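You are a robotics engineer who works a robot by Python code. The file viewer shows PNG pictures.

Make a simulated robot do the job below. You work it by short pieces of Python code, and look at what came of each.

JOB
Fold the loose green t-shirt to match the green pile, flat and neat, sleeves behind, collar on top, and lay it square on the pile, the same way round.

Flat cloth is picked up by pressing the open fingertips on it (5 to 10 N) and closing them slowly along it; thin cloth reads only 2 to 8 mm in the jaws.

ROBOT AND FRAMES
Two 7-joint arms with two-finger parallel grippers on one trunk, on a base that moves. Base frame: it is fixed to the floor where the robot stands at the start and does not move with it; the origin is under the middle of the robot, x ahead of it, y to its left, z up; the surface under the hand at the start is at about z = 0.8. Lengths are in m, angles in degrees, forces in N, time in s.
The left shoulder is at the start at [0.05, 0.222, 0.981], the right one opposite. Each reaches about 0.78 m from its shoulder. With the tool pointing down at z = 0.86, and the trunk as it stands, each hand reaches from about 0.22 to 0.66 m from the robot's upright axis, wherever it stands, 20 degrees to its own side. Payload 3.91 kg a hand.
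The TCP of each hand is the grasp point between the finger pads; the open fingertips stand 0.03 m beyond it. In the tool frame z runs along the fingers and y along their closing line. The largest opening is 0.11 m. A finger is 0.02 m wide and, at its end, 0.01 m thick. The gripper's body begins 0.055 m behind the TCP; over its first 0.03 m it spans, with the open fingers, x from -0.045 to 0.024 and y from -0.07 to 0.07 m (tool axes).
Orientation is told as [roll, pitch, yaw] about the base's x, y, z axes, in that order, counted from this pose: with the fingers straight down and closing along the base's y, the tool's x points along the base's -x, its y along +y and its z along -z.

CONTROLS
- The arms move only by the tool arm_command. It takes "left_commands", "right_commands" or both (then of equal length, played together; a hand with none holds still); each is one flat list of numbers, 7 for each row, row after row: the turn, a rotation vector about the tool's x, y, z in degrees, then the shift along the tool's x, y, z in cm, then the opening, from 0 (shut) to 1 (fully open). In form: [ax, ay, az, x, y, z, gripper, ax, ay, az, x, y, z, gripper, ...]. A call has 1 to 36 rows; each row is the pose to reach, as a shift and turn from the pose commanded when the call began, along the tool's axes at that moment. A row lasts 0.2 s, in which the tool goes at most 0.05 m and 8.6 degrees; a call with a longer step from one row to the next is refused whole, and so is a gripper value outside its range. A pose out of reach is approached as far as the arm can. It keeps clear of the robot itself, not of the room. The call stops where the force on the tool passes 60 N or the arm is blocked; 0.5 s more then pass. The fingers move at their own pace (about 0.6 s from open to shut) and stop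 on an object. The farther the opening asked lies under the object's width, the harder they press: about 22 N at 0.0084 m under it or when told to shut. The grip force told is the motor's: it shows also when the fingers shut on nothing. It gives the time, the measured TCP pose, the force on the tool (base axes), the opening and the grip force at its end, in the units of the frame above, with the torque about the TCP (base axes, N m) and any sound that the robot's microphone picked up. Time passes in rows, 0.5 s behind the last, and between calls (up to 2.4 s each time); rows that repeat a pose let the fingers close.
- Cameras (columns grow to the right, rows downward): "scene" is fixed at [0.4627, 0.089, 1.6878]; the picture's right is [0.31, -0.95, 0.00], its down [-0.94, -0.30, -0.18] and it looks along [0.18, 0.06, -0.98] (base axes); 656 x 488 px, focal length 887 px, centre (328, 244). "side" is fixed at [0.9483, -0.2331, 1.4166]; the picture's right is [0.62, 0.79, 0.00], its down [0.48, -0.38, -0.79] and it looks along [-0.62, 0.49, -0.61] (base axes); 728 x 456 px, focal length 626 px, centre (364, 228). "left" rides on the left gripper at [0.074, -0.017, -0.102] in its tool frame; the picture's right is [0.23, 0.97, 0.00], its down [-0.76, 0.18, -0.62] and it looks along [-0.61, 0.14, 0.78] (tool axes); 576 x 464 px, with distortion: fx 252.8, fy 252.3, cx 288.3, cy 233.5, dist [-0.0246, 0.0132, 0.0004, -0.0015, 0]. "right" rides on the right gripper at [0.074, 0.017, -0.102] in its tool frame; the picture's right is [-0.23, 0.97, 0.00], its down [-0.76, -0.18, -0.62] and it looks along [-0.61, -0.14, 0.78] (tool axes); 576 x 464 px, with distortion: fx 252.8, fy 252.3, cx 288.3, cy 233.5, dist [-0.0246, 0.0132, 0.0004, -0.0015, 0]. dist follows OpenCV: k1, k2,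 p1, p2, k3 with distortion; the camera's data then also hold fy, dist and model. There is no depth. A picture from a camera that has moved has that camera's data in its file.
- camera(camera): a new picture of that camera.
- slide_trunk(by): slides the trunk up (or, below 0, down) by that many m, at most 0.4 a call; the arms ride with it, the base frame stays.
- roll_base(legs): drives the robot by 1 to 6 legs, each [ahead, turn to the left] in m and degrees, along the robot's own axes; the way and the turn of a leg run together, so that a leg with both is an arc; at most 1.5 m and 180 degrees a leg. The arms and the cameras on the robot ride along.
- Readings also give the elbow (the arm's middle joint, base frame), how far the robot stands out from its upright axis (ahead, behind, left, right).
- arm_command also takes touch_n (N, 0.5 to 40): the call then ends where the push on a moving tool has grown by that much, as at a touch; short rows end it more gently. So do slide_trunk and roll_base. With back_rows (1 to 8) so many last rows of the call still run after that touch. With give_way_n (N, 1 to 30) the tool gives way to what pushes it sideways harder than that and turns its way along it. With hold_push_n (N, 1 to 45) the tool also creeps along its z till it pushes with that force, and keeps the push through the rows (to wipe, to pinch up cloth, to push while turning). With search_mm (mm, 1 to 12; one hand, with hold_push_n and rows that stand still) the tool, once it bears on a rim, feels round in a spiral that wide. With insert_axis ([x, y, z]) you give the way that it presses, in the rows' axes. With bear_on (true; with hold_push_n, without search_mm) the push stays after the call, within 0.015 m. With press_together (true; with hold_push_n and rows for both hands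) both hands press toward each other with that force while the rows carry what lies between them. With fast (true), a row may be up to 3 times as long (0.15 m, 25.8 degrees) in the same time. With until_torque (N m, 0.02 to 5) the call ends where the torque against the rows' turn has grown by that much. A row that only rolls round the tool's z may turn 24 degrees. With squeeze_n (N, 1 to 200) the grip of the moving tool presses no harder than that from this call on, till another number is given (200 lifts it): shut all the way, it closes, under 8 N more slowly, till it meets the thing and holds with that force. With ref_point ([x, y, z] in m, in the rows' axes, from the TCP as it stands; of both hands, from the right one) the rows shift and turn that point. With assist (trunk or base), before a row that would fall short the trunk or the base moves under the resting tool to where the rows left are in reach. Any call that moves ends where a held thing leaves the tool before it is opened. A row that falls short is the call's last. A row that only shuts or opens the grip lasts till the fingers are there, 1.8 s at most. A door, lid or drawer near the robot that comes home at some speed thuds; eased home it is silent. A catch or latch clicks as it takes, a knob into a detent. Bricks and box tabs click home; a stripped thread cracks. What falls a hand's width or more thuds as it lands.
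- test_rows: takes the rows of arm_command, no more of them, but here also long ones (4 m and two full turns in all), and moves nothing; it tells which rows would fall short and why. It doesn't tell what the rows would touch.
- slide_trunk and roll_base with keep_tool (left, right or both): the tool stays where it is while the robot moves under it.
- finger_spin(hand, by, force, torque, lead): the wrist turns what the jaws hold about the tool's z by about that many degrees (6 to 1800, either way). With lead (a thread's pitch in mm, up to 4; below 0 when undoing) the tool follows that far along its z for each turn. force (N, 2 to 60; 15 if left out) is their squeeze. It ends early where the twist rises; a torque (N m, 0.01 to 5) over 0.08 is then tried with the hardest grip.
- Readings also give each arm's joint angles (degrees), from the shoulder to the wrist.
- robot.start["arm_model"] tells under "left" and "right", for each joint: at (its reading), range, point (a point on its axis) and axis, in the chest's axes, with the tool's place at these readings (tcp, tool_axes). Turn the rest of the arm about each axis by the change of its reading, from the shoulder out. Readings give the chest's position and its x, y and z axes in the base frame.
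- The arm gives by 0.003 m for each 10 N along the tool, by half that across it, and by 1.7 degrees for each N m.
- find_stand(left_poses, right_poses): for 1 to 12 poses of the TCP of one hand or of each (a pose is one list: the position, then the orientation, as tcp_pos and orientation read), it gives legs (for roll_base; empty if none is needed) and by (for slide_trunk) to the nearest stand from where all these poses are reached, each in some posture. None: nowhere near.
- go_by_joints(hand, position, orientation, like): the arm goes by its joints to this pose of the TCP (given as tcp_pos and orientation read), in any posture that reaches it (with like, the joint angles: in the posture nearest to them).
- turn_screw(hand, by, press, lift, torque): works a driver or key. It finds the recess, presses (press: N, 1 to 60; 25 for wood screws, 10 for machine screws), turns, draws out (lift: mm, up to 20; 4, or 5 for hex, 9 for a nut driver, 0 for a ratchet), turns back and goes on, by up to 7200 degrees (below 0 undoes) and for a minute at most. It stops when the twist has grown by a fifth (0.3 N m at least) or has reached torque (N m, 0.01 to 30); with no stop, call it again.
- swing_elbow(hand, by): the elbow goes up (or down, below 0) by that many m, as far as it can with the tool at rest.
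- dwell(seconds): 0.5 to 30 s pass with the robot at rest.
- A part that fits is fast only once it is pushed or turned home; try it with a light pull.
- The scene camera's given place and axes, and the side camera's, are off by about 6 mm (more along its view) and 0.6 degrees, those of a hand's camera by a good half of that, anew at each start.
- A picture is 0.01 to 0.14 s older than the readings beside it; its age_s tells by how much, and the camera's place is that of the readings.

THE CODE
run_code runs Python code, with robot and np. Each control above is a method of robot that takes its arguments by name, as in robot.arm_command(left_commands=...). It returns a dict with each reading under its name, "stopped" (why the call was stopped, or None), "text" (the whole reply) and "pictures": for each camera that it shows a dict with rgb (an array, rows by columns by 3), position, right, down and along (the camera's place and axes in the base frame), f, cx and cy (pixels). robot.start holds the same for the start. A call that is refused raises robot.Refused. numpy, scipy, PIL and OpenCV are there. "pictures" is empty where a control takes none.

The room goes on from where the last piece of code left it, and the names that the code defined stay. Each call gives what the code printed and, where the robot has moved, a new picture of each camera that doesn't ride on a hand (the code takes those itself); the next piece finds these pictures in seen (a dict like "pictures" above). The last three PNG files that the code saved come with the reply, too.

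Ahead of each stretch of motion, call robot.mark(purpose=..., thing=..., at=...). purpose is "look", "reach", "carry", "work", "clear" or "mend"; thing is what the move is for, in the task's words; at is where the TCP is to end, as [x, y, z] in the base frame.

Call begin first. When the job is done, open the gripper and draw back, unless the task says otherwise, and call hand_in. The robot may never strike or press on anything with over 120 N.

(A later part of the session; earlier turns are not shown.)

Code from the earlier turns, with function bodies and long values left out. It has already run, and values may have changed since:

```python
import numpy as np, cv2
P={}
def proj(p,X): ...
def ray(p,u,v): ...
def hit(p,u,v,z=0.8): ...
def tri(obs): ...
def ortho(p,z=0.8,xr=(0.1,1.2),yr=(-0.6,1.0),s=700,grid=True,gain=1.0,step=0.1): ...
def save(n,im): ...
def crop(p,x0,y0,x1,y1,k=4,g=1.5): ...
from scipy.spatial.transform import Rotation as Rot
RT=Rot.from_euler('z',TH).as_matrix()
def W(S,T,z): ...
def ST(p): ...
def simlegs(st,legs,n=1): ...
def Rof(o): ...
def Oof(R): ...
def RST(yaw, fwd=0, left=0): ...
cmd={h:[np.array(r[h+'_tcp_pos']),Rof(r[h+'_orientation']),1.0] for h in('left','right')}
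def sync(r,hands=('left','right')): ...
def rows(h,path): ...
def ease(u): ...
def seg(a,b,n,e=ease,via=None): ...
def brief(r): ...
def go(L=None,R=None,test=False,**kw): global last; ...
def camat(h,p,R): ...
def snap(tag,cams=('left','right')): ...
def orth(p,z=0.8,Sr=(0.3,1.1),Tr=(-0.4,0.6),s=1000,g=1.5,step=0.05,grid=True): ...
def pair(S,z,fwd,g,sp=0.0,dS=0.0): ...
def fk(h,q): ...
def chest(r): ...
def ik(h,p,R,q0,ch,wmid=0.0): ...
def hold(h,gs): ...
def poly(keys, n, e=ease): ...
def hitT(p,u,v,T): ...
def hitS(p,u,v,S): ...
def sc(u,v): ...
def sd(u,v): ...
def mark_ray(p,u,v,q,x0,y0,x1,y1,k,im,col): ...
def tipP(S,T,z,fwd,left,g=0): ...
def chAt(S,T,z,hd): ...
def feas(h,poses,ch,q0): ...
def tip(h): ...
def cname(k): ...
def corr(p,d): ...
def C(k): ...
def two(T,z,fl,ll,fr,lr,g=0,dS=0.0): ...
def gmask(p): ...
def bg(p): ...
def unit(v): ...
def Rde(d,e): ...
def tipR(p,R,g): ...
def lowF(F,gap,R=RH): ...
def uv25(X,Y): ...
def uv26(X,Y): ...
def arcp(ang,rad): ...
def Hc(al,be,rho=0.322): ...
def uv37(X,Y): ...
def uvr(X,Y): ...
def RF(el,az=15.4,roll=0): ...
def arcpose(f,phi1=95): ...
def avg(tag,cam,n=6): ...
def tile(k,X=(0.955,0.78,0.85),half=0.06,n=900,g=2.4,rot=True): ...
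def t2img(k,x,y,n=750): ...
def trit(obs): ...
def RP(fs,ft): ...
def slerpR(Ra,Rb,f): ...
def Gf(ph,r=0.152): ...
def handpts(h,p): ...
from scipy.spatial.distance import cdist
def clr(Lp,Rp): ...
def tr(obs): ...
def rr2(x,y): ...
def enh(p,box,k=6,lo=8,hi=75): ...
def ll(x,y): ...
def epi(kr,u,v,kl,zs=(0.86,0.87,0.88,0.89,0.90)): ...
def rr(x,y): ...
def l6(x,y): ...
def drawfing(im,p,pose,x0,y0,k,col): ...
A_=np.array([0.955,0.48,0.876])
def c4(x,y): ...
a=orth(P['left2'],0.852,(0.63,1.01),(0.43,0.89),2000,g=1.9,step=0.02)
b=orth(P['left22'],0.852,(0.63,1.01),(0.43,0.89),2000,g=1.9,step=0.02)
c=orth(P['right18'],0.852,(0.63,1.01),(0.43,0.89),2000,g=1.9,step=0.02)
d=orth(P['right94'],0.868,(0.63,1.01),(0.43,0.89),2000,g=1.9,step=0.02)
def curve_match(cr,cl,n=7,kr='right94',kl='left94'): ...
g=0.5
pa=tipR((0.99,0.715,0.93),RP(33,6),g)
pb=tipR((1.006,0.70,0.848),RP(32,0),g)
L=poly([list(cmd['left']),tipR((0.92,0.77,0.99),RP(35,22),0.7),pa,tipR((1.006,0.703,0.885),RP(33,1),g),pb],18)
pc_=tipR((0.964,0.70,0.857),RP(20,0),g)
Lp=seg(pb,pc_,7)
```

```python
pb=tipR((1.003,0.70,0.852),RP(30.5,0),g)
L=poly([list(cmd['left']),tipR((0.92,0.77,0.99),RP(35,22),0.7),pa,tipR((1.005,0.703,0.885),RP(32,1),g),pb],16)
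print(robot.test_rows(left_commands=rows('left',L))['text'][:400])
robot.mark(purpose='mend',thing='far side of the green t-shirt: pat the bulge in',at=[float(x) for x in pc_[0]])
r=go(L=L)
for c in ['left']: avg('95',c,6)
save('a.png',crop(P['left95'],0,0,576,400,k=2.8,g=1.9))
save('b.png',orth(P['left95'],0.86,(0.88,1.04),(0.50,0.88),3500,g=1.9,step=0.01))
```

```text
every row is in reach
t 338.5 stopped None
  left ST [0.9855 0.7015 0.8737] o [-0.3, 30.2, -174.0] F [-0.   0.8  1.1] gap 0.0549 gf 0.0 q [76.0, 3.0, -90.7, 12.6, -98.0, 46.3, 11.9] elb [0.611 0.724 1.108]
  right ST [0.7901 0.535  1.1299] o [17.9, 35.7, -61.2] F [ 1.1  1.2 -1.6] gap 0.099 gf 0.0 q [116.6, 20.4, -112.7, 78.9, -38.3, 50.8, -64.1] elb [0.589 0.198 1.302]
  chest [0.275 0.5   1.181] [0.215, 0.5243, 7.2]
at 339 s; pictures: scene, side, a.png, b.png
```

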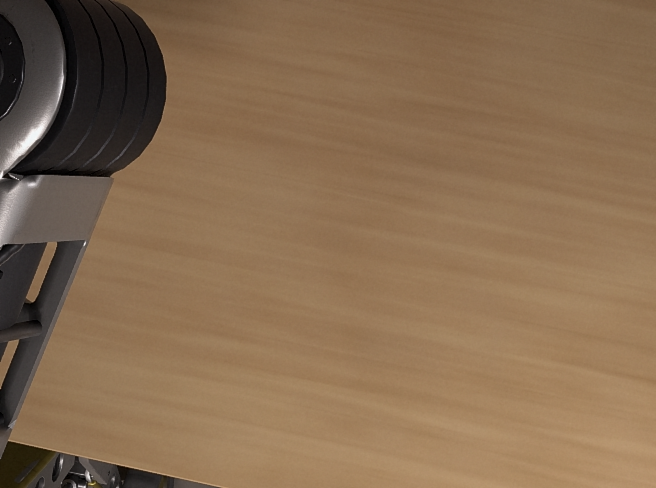

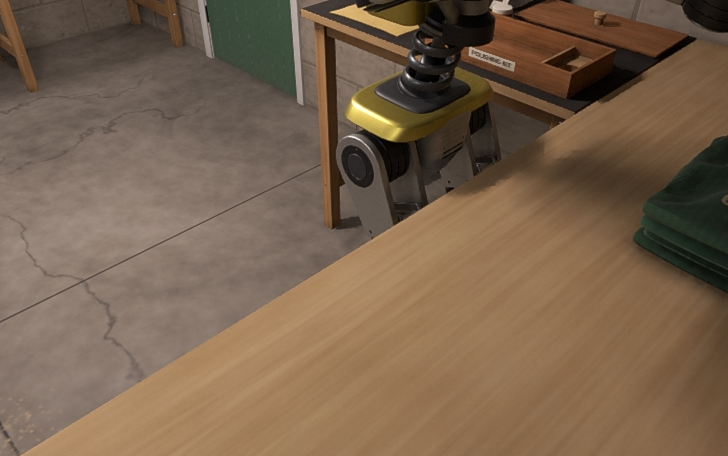

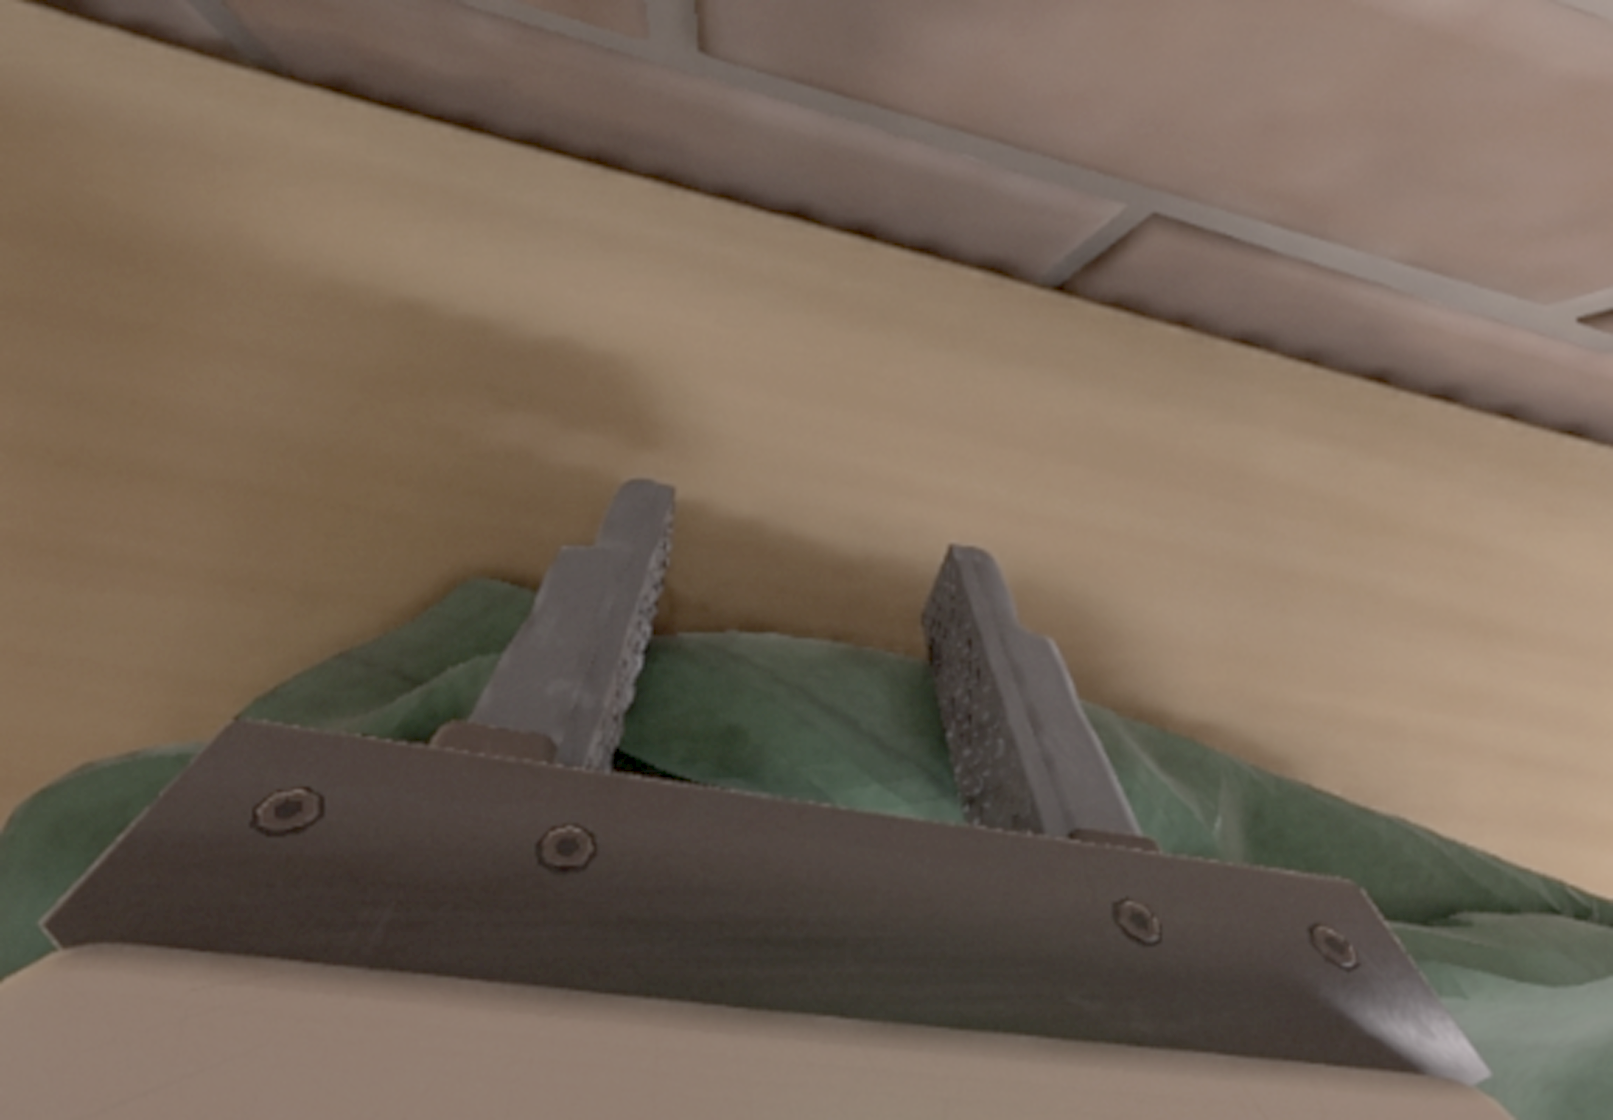

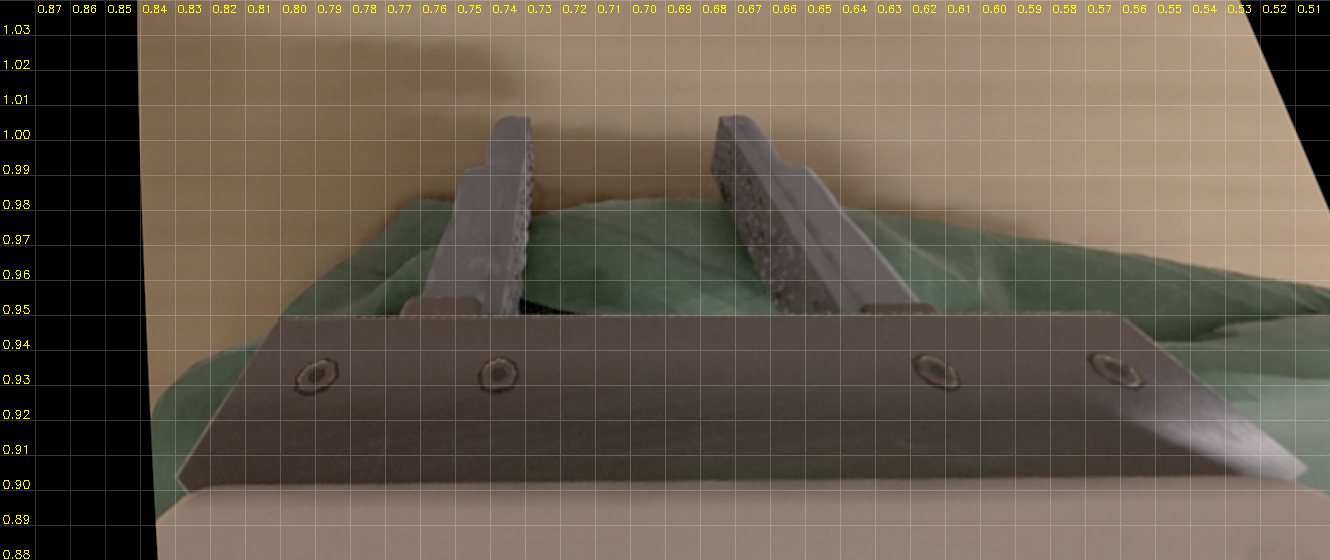

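```python
g=0.7
keys=[list(cmd['left']),tipR((0.996,0.703,0.845),RP(28.5,0),g),tipR((0.978,0.703,0.846),RP(23,0),g),tipR((0.962,0.703,0.856),RP(18.5,0),g)]
Lp=poly(keys,9)
print(robot.test_rows(left_commands=rows('left',Lp))['text'][:400])
r=go(L=Lp)
for c in ['left','right']: avg('96',c,6)
save('a.png',crop(P['left96'],0,0,576,400,k=2.8,g=1.9))
save('b.png',orth(P['left96'],0.86,(0.88,1.04),(0.50,0.88),3500,g=1.9,step=0.01))
save('c.png',crop(P['right96'],130,0,470,300,k=4,g=1.9))
```

```text
every row is in reach
t 341.0 stopped None
  left ST [0.9528 0.7044 0.8816] o [-0.3, 18.2, -173.7] F [0.3 2.4 1.1] gap 0.077 gf 0.1 q [79.0, 6.4, -93.3, 19.0, -94.0, 60.5, 13.7] elb [0.614 0.742 1.121]
  right ST [0.7901 0.5349 1.13  ] o [17.9, 35.7, -61.2] F [ 1.1  1.6 -1.3] gap 0.099 gf 0.0 q [116.7, 20.4, -112.6, 78.8, -38.2, 51.0, -64.1] elb [0.589 0.198 1.301]
  chest [0.275 0.5   1.179] [0.215, 0.5243, 7.2]
at 341 s; pictures: scene, side, a.png, b.png, c.png
```

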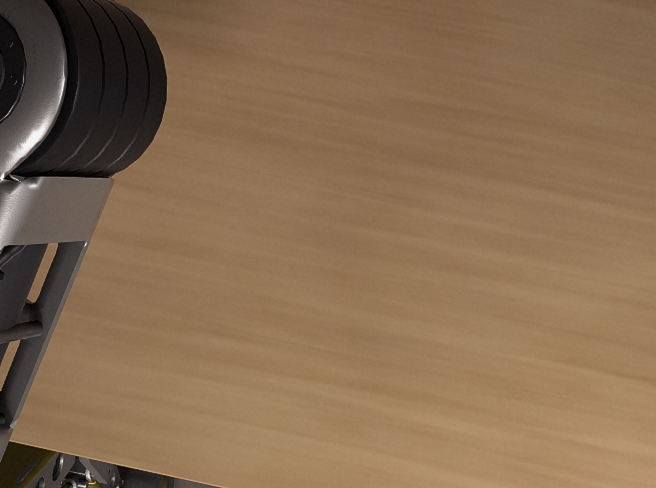

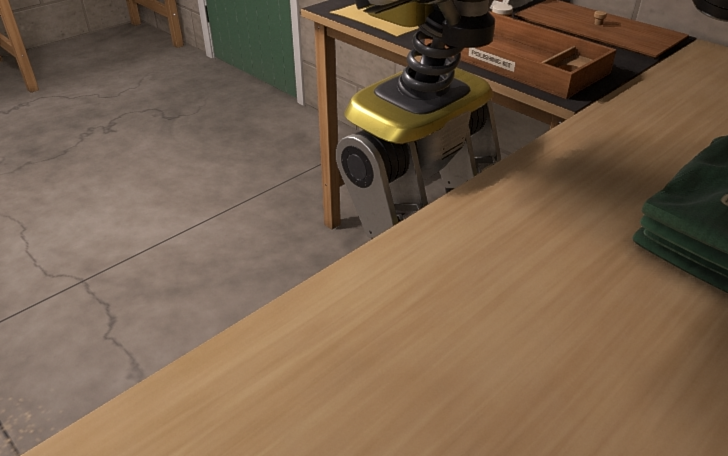

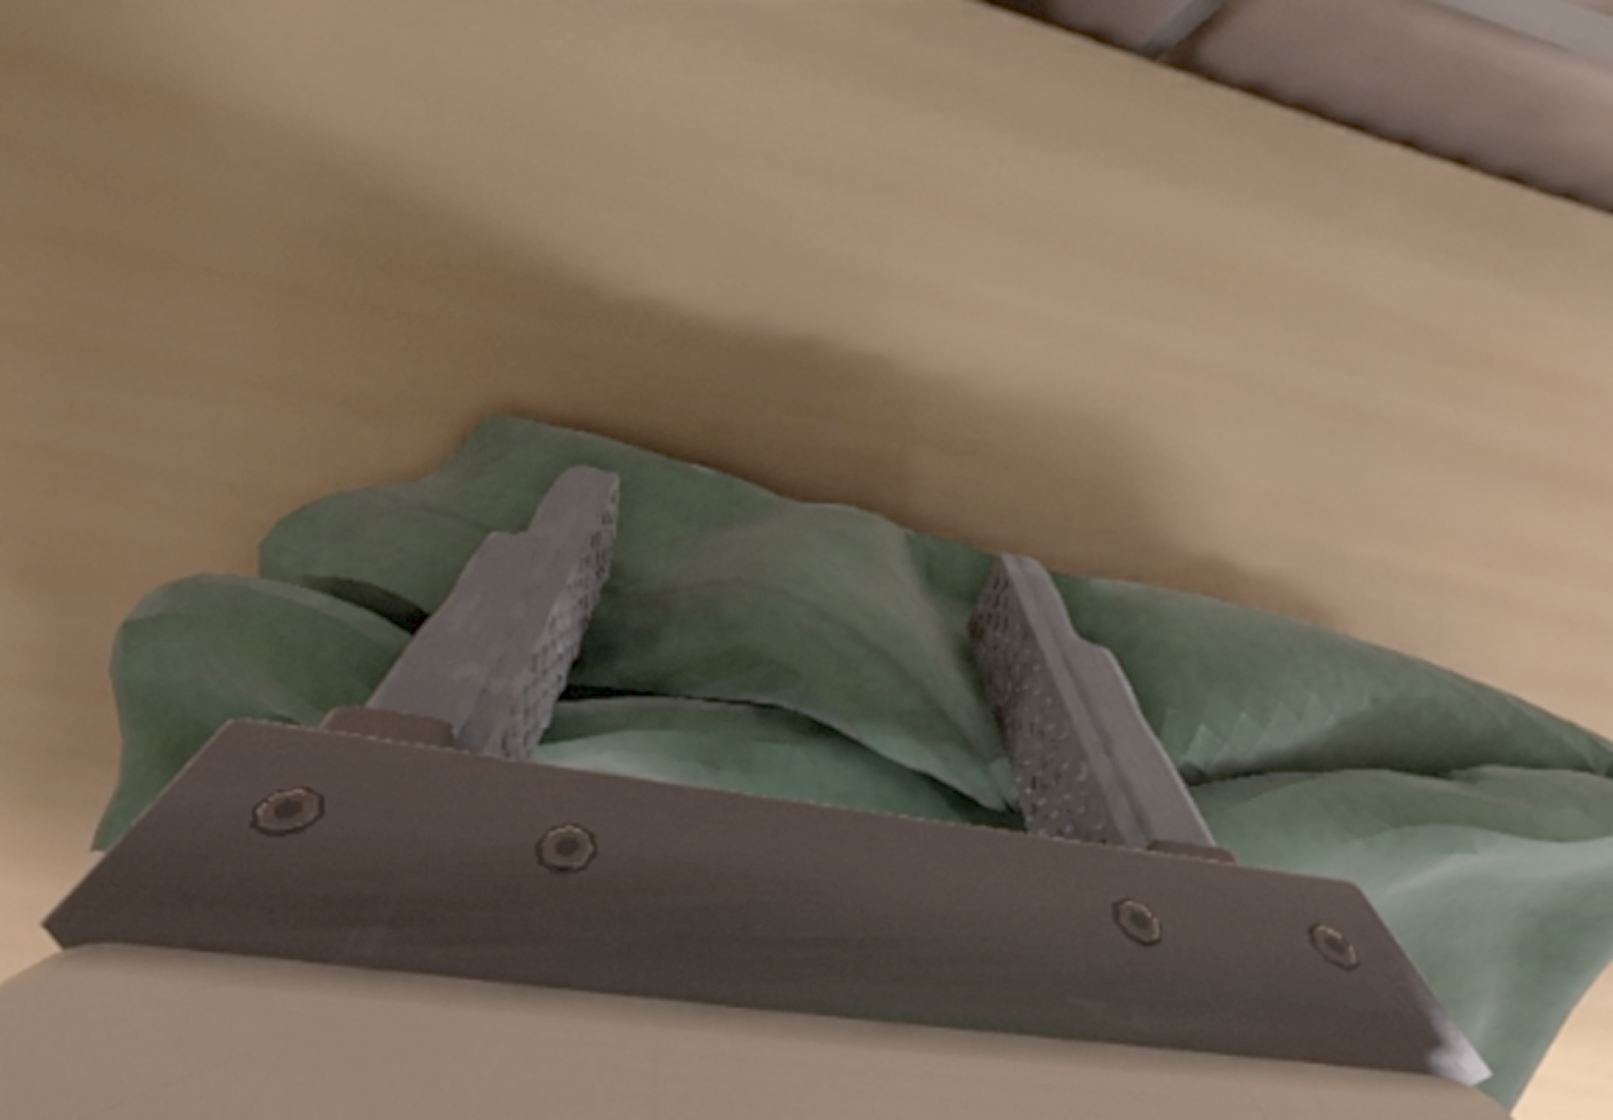

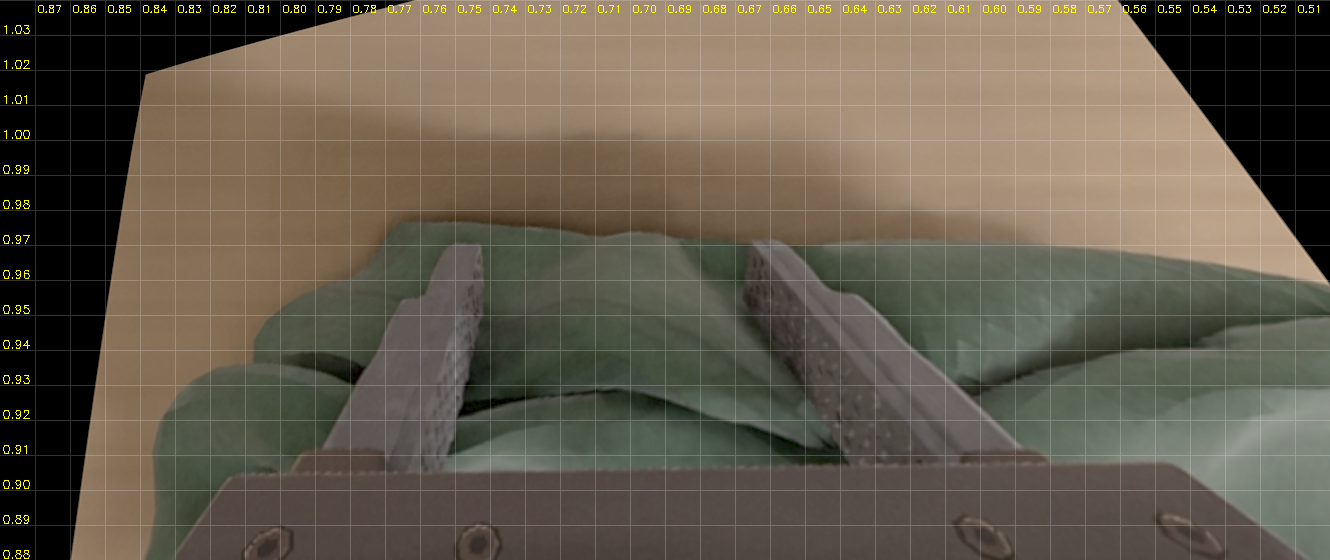

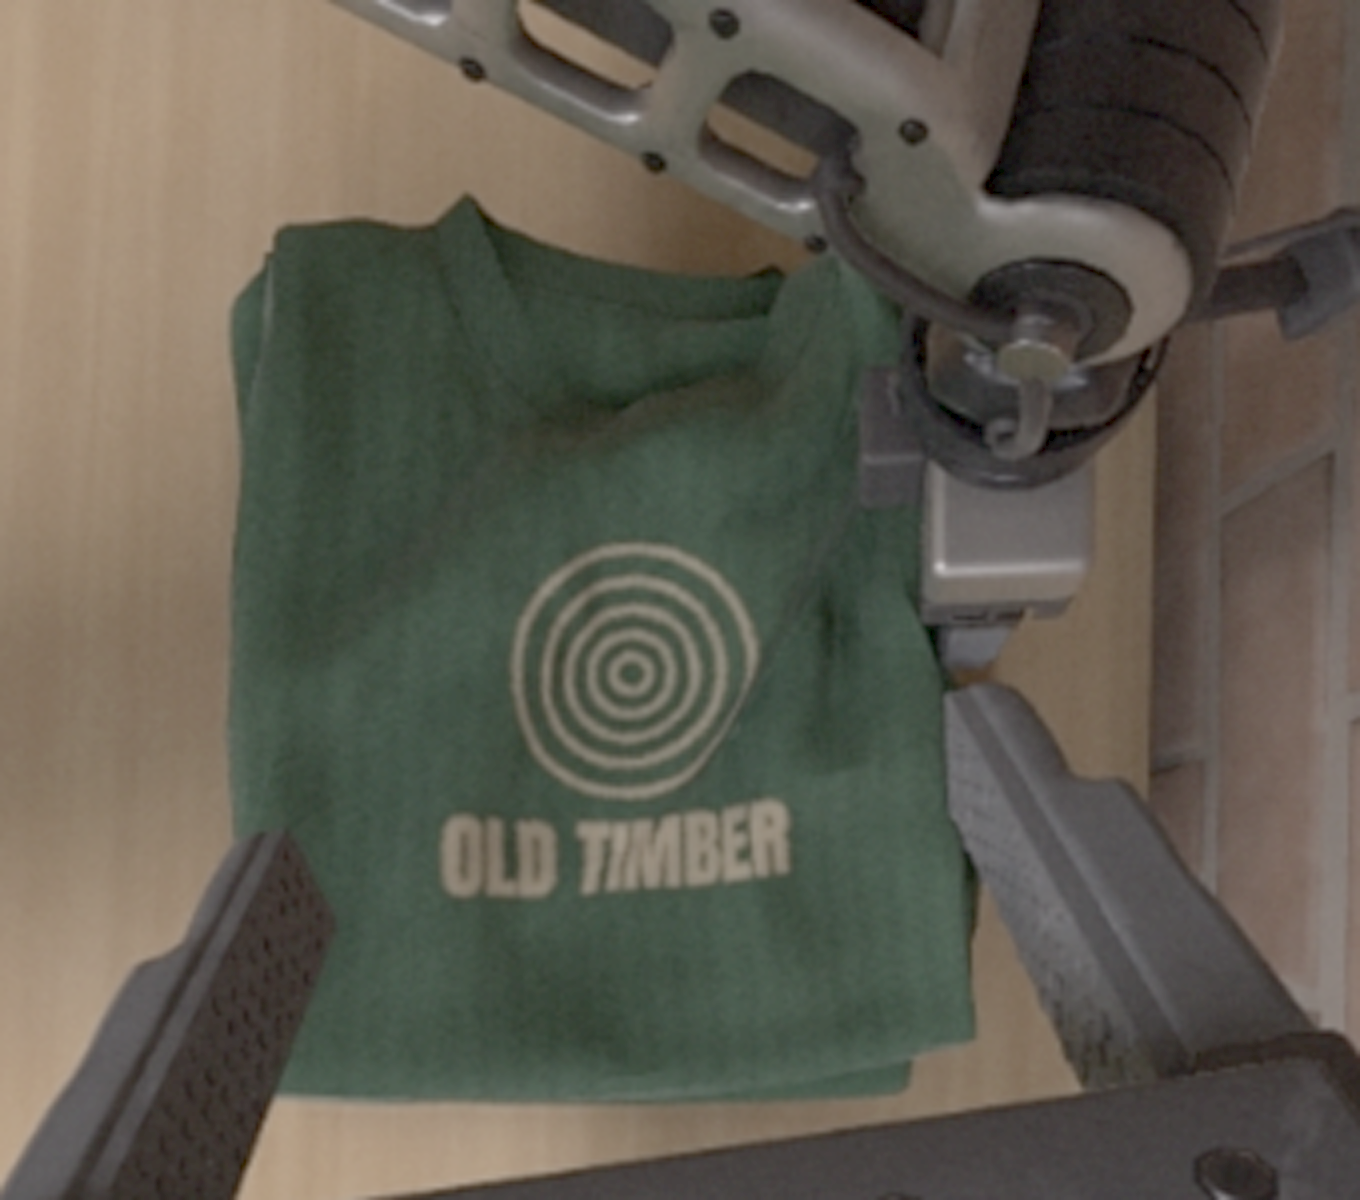

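```python
RS=RF(28,37); dS=ST(RS[:,2])
Gs=np.array([0.935,0.792,0.887])
pA=tipR(Gs-0.06*dS,RS,0.3)
R0_=cmd['left'][1]
keys=[list(cmd['left']),tipR((0.982,0.705,0.885),RP(26,2),0.68),tipR((0.975,0.745,0.94),slerpR(RP(28,2),RS,0.3),0.55),tipR((0.935,0.82,0.945),slerpR(RP(28,2),RS,0.8),0.4),pA]
L=poly(keys,18)
print(robot.test_rows(left_commands=rows('left',L))['text'][:400])
print(min(clr(L,[cmd['right']]*len(L))),[round(np.degrees(Rot.from_matrix(a[1].T@b[1]).magnitude()),1) for a,b in zip([cmd['left']]+L[:-1],L)])
robot.mark(purpose='mend',thing='far shoulder of the green t-shirt: lift it off the lower flap',at=[float(x) for x in tipR(Gs,RS,0)[0]])
r=go(L=L)
for c in ['left','right']: avg('97',c,8)
save('a.png',enh(P['left97'],(60,0,420,280),4.5,5,100))
save('b.png',enh(P['right97'],(280,20,420,200),7,5,100))
```

```text
every row is in reach
0.089 [np.float64(1.9), np.float64(2.4), np.float64(2.9), np.float64(3.3), np.float64(4.1), np.float64(4.3), np.float64(4.6), np.float64(4.9), np.float64(6.0), np.float64(6.0), np.float64(5.9), np.float64(5.8), np.float64(5.5), np.float64(4.5), np.float64(3.5), np.float64(3.1), np.float64(2.7), np.float64(2.1)]
t 345.0 stopped None
  left ST [0.8872 0.8569 0.9285] o [61.5, 0.3, -136.3] F [-1.9  3.   2.9] gap 0.0333 gf 0.1 q [58.2, 46.7, -57.7, 44.2, -48.0, 59.3, 5.4] elb [0.508 0.932 1.074]
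  right ST [0.79   0.5351 1.13  ] o [17.9, 35.7, -61.2] F [ 0.2  1.4 -1.8] gap 0.099 gf 0.1 q [116.7, 20.4, -112.6, 78.8, -38.2, 51.0, -64.1] elb [0.589 0.198 1.301]
  chest [0.275 0.501 1.179] [0.215, 0.5243, 7.3]
at 345 s; pictures: scene, side, a.png, b.png
```

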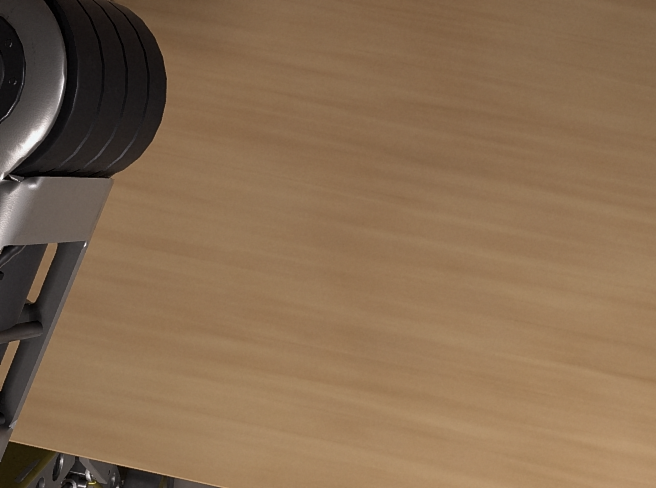

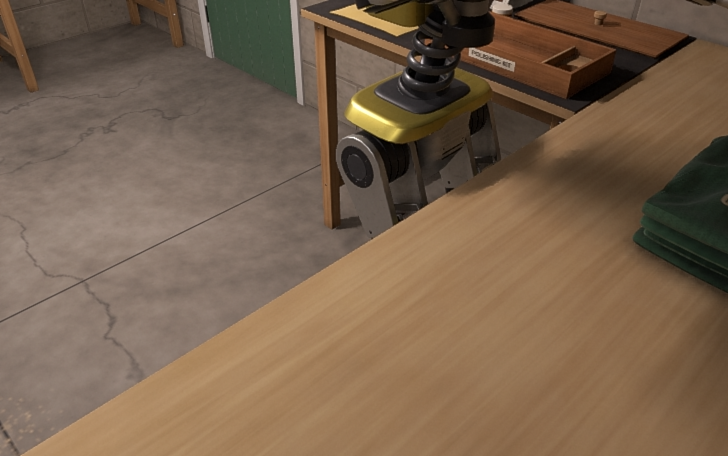

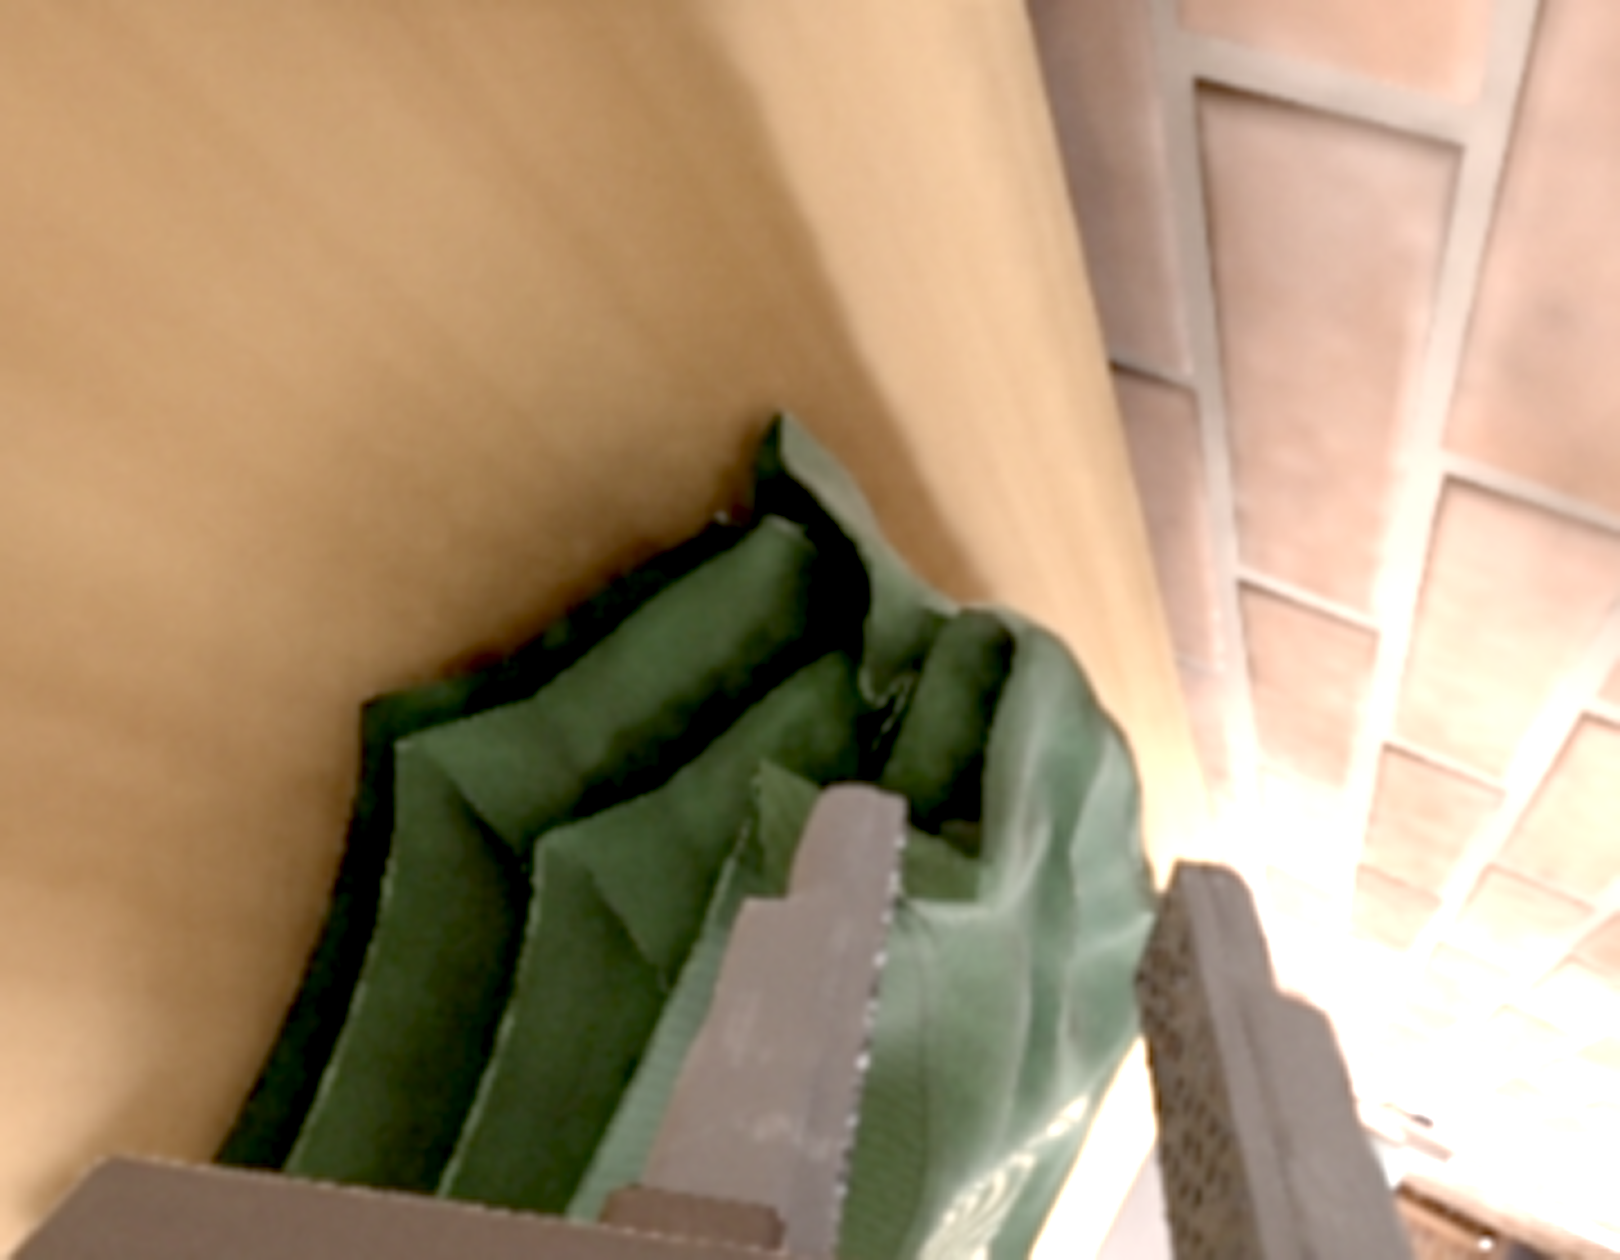

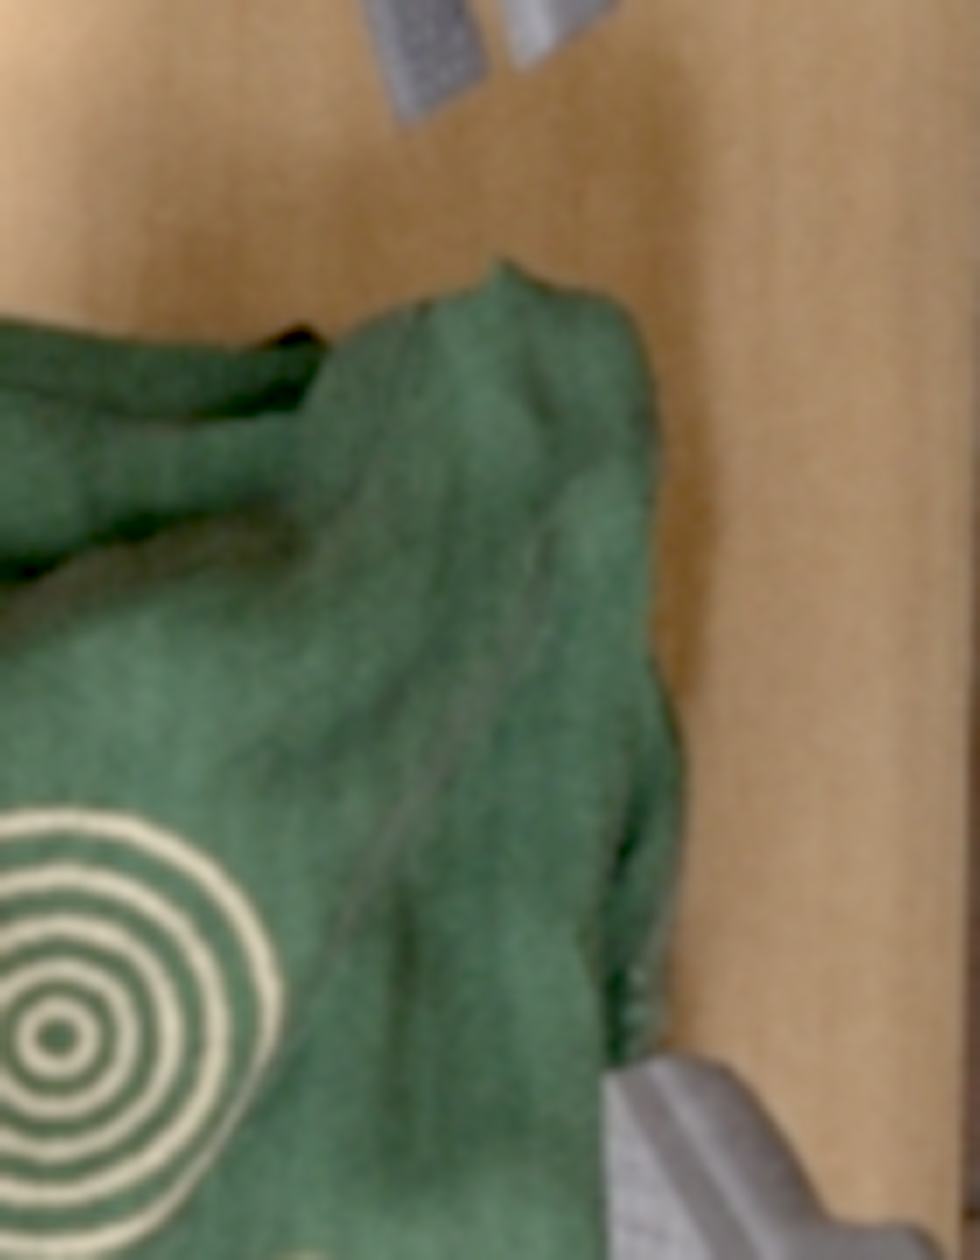

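```python
def l45(x,y): return (60+x/4.5,y/4.5)
def r7(x,y): return (280+x/7,20+y/7)
print('loop tip',tr([('left97',*l45(782,412)),('left95',170.7,207),('left93',212,100.7)]))
print('arch top',tr([('left97',*l45(982,850)),('right97',*r7(500,262))]))
print('fold corner',tr([('left97',*l45(1005,622)),('right97',*r7(622,305))]))
print('neck tip',tr([('left97',*l45(762,762)),('left94',*c4(335,263))]))
for x,y in [(950,618),(900,730),(870,700),(865,570),(800,490),(910,685)]:
    print((x,y),[np.round(hitT(P['left97'],*l45(x,y),T_)[[0,2]],3).tolist() for T_ in (0.81,0.80,0.79)])
```

```text
loop tip (array([0.9763, 0.7796, 0.8008]), [[0.3, -1.1], [0.3, 0.8], [-0.2, 0.5]])
arch top (array([0.9085, 0.8072, 0.8937]), [[0.2, -0.2], [-0.2, 0.0]])
fold corner (array([0.9424, 0.81  , 0.8806]), [[-0.0, 0.0], [-0.0, 0.0]])
neck tip (array([0.904 , 0.8238, 0.8617]), [[-0.2, 0.1], [0.1, -0.1]])
(950, 618) [[0.939, 0.872], [0.942, 0.867], [0.946, 0.861]]
(900, 730) [[0.919, 0.873], [0.921, 0.868], [0.923, 0.863]]
(870, 700) [[0.922, 0.866], [0.924, 0.86], [0.926, 0.854]]
(865, 570) [[0.941, 0.854], [0.944, 0.848], [0.948, 0.841]]
(800, 490) [[0.95, 0.836], [0.953, 0.828], [0.957, 0.821]]
(910, 685) [[0.927, 0.871], [0.929, 0.866], [0.931, 0.86]]
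at 345 s; pictures: none, as the robot has not moved
```

```python
RS=RF(25,37); dS=ST(RS[:,2]); Gs=np.array([0.936,0.791,0.886])
L=poly([list(cmd['left']),tipR(Gs-0.034*dS,RS,0.22),tipR(Gs,RS,0.22)],7)
print(robot.test_rows(left_commands=rows('left',L))['text'][:400])
r=go(L=L)
for c in ['left']: avg('98',c,4)
save('a.png',enh(P['left98'],(100,40,420,280),4,5,100))
```

```text
every row is in reach
t 346.9 stopped None
  left ST [0.919  0.8135 0.897 ] o [64.3, -0.1, -136.5] F [-2.5  2.4  2.2] gap 0.0252 gf 0.1 q [60.2, 33.5, -56.3, 27.1, -46.8, 60.6, -2.9] elb [0.548 0.878 1.061]
  right ST [0.79   0.5351 1.13  ] o [17.9, 35.7, -61.2] F [ 0.6  0.9 -2.3] gap 0.099 gf 0.0 q [116.7, 20.4, -112.6, 78.8, -38.2, 51.0, -64.1] elb [0.589 0.198 1.301]
  chest [0.275 0.5   1.179] [0.215, 0.5243, 7.3]
at 347 s; pictures: scene, side, a.png
```

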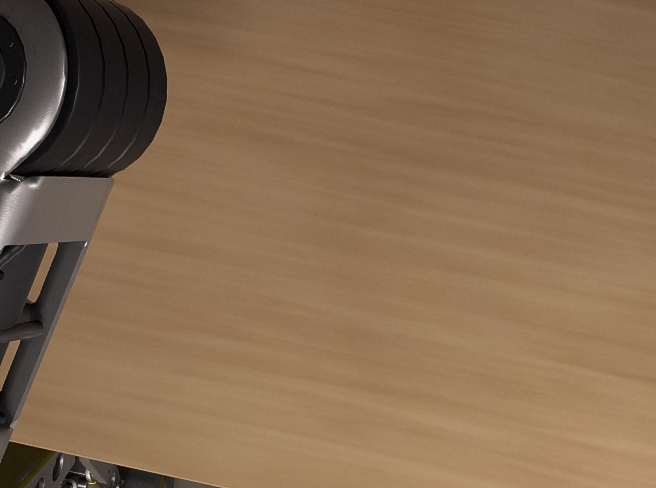

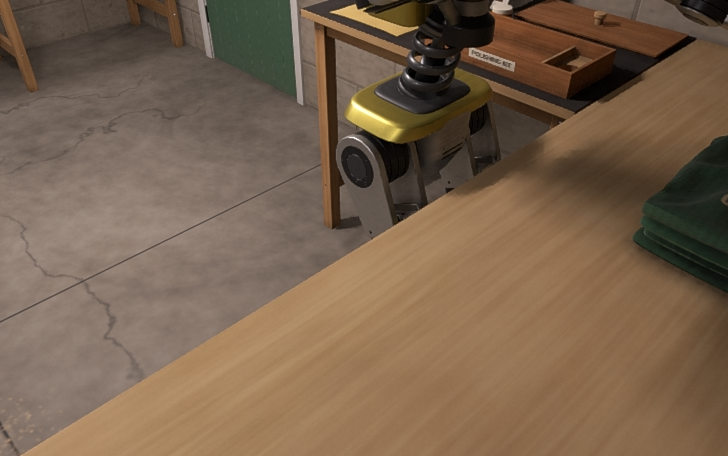

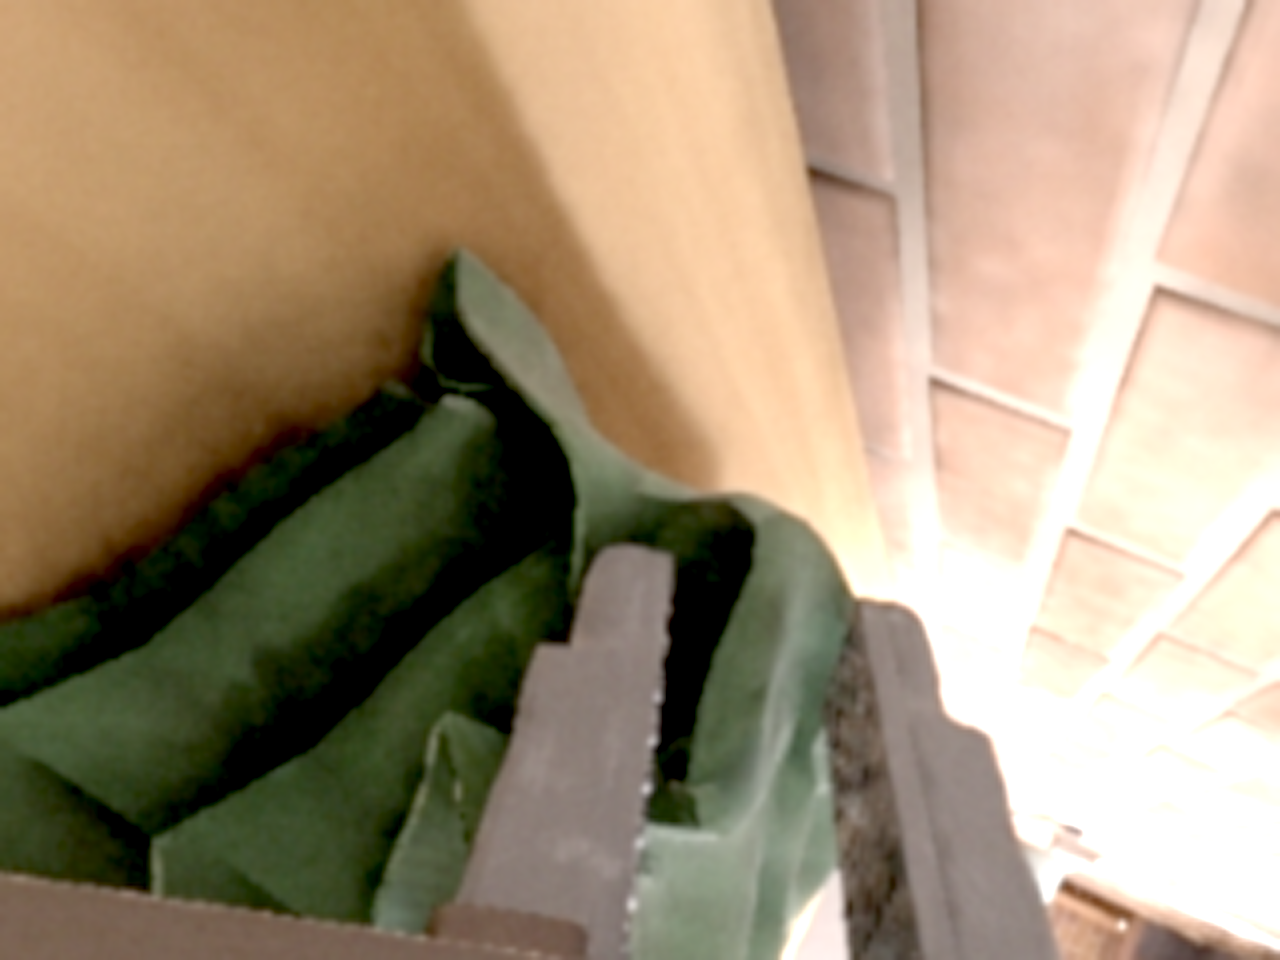

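```python
pG=tipR(Gs+0.002*dS+[0,0,0.003],RS,0.0)
r=go(L=[pG,pG,pG,pG])
print(r['left_finger_gap'],r['left_grasp_force'])
if r['left_finger_gap']>0.0015 and r['left_grasp_force']>10:
    ks=[(0.925,0.780,0.925),(0.888,0.755,0.972),(0.832,0.722,1.002),(0.772,0.684,1.010)]
    keys=[list(cmd['left'])]+[tipR(k,RF(28,a),0) for k,a in zip(ks,[36,34,31,28])]
    L=poly(keys,18)
    print([round(np.linalg.norm(ST(l[0]+0.03*l[1][:,2])-A_),3) for l in L])
    print(robot.test_rows(left_commands=rows('left',L))['text'][:400],min(clr(L,[cmd['right']]*len(L))))
    robot.mark(purpose='mend',thing='far shoulder of the green t-shirt: lift it off the lower flap',at=[float(x) for x in L[-1][0]])
    r=go(L=L)
for c in ['left','right']: avg('99',c,6)
save('a.png',crop(P['right99'],130,0,470,300,k=4,g=1.9))
save('b.png',crop(P['left99'],0,0,450,320,k=3,g=1.9))
```

```text
t 347.7 stopped None
  left ST [0.9209 0.8127 0.8985] o [64.3, -0.1, -136.5] F [-2.2  2.3  1.8] gap 0.0024 gf 22.2 q [60.7, 33.0, -56.4, 26.2, -46.9, 60.9, -3.0] elb [0.55  0.876 1.062]
  right ST [0.7901 0.535  1.1299] o [17.9, 35.7, -61.2] F [ 0.6  0.9 -2.3] gap 0.099 gf 0.1 q [116.7, 20.4, -112.6, 78.8, -38.2, 51.0, -64.1] elb [0.589 0.198 1.301]
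  chest [0.275 0.5   1.179] [0.215, 0.5243, 7.2]
0.0024 22.2
[np.float64(0.309), np.float64(0.308), np.float64(0.306), np.float64(0.305), np.float64(0.302), np.float64(0.3), np.float64(0.299), np.float64(0.299), np.float64(0.297), np.float64(0.297), np.float64(0.297), np.float64(0.299), np.float64(0.299), np.float64(0.3), np.float64(0.301), np.float64(0.302), np.float64(0.304), np.float64(0.305)]
every row is in reach 0.148
t 351.6 stopped None
  left ST [0.7607 0.7074 1.0224] o [61.3, -0.1, -145.5] F [-1.1  2.1  1.8] gap 0.0024 gf 21.7 q [59.3, 68.4, -65.0, 104.9, -59.6, 38.9, 40.6] elb [0.43  0.995 1.122]
  right ST [0.79   0.5349 1.13  ] o [17.9, 35.7, -61.2] F [ 0.7  0.6 -2.3] gap 0.099 gf 0.0 q [116.7, 20.4, -112.6, 78.8, -38.2, 51.0, -64.1] elb [0.589 0.198 1.301]
  chest [0.275 0.5   1.179] [0.215, 0.5243, 7.2]
at 352 s; pictures: scene, side, a.png, b.png
```

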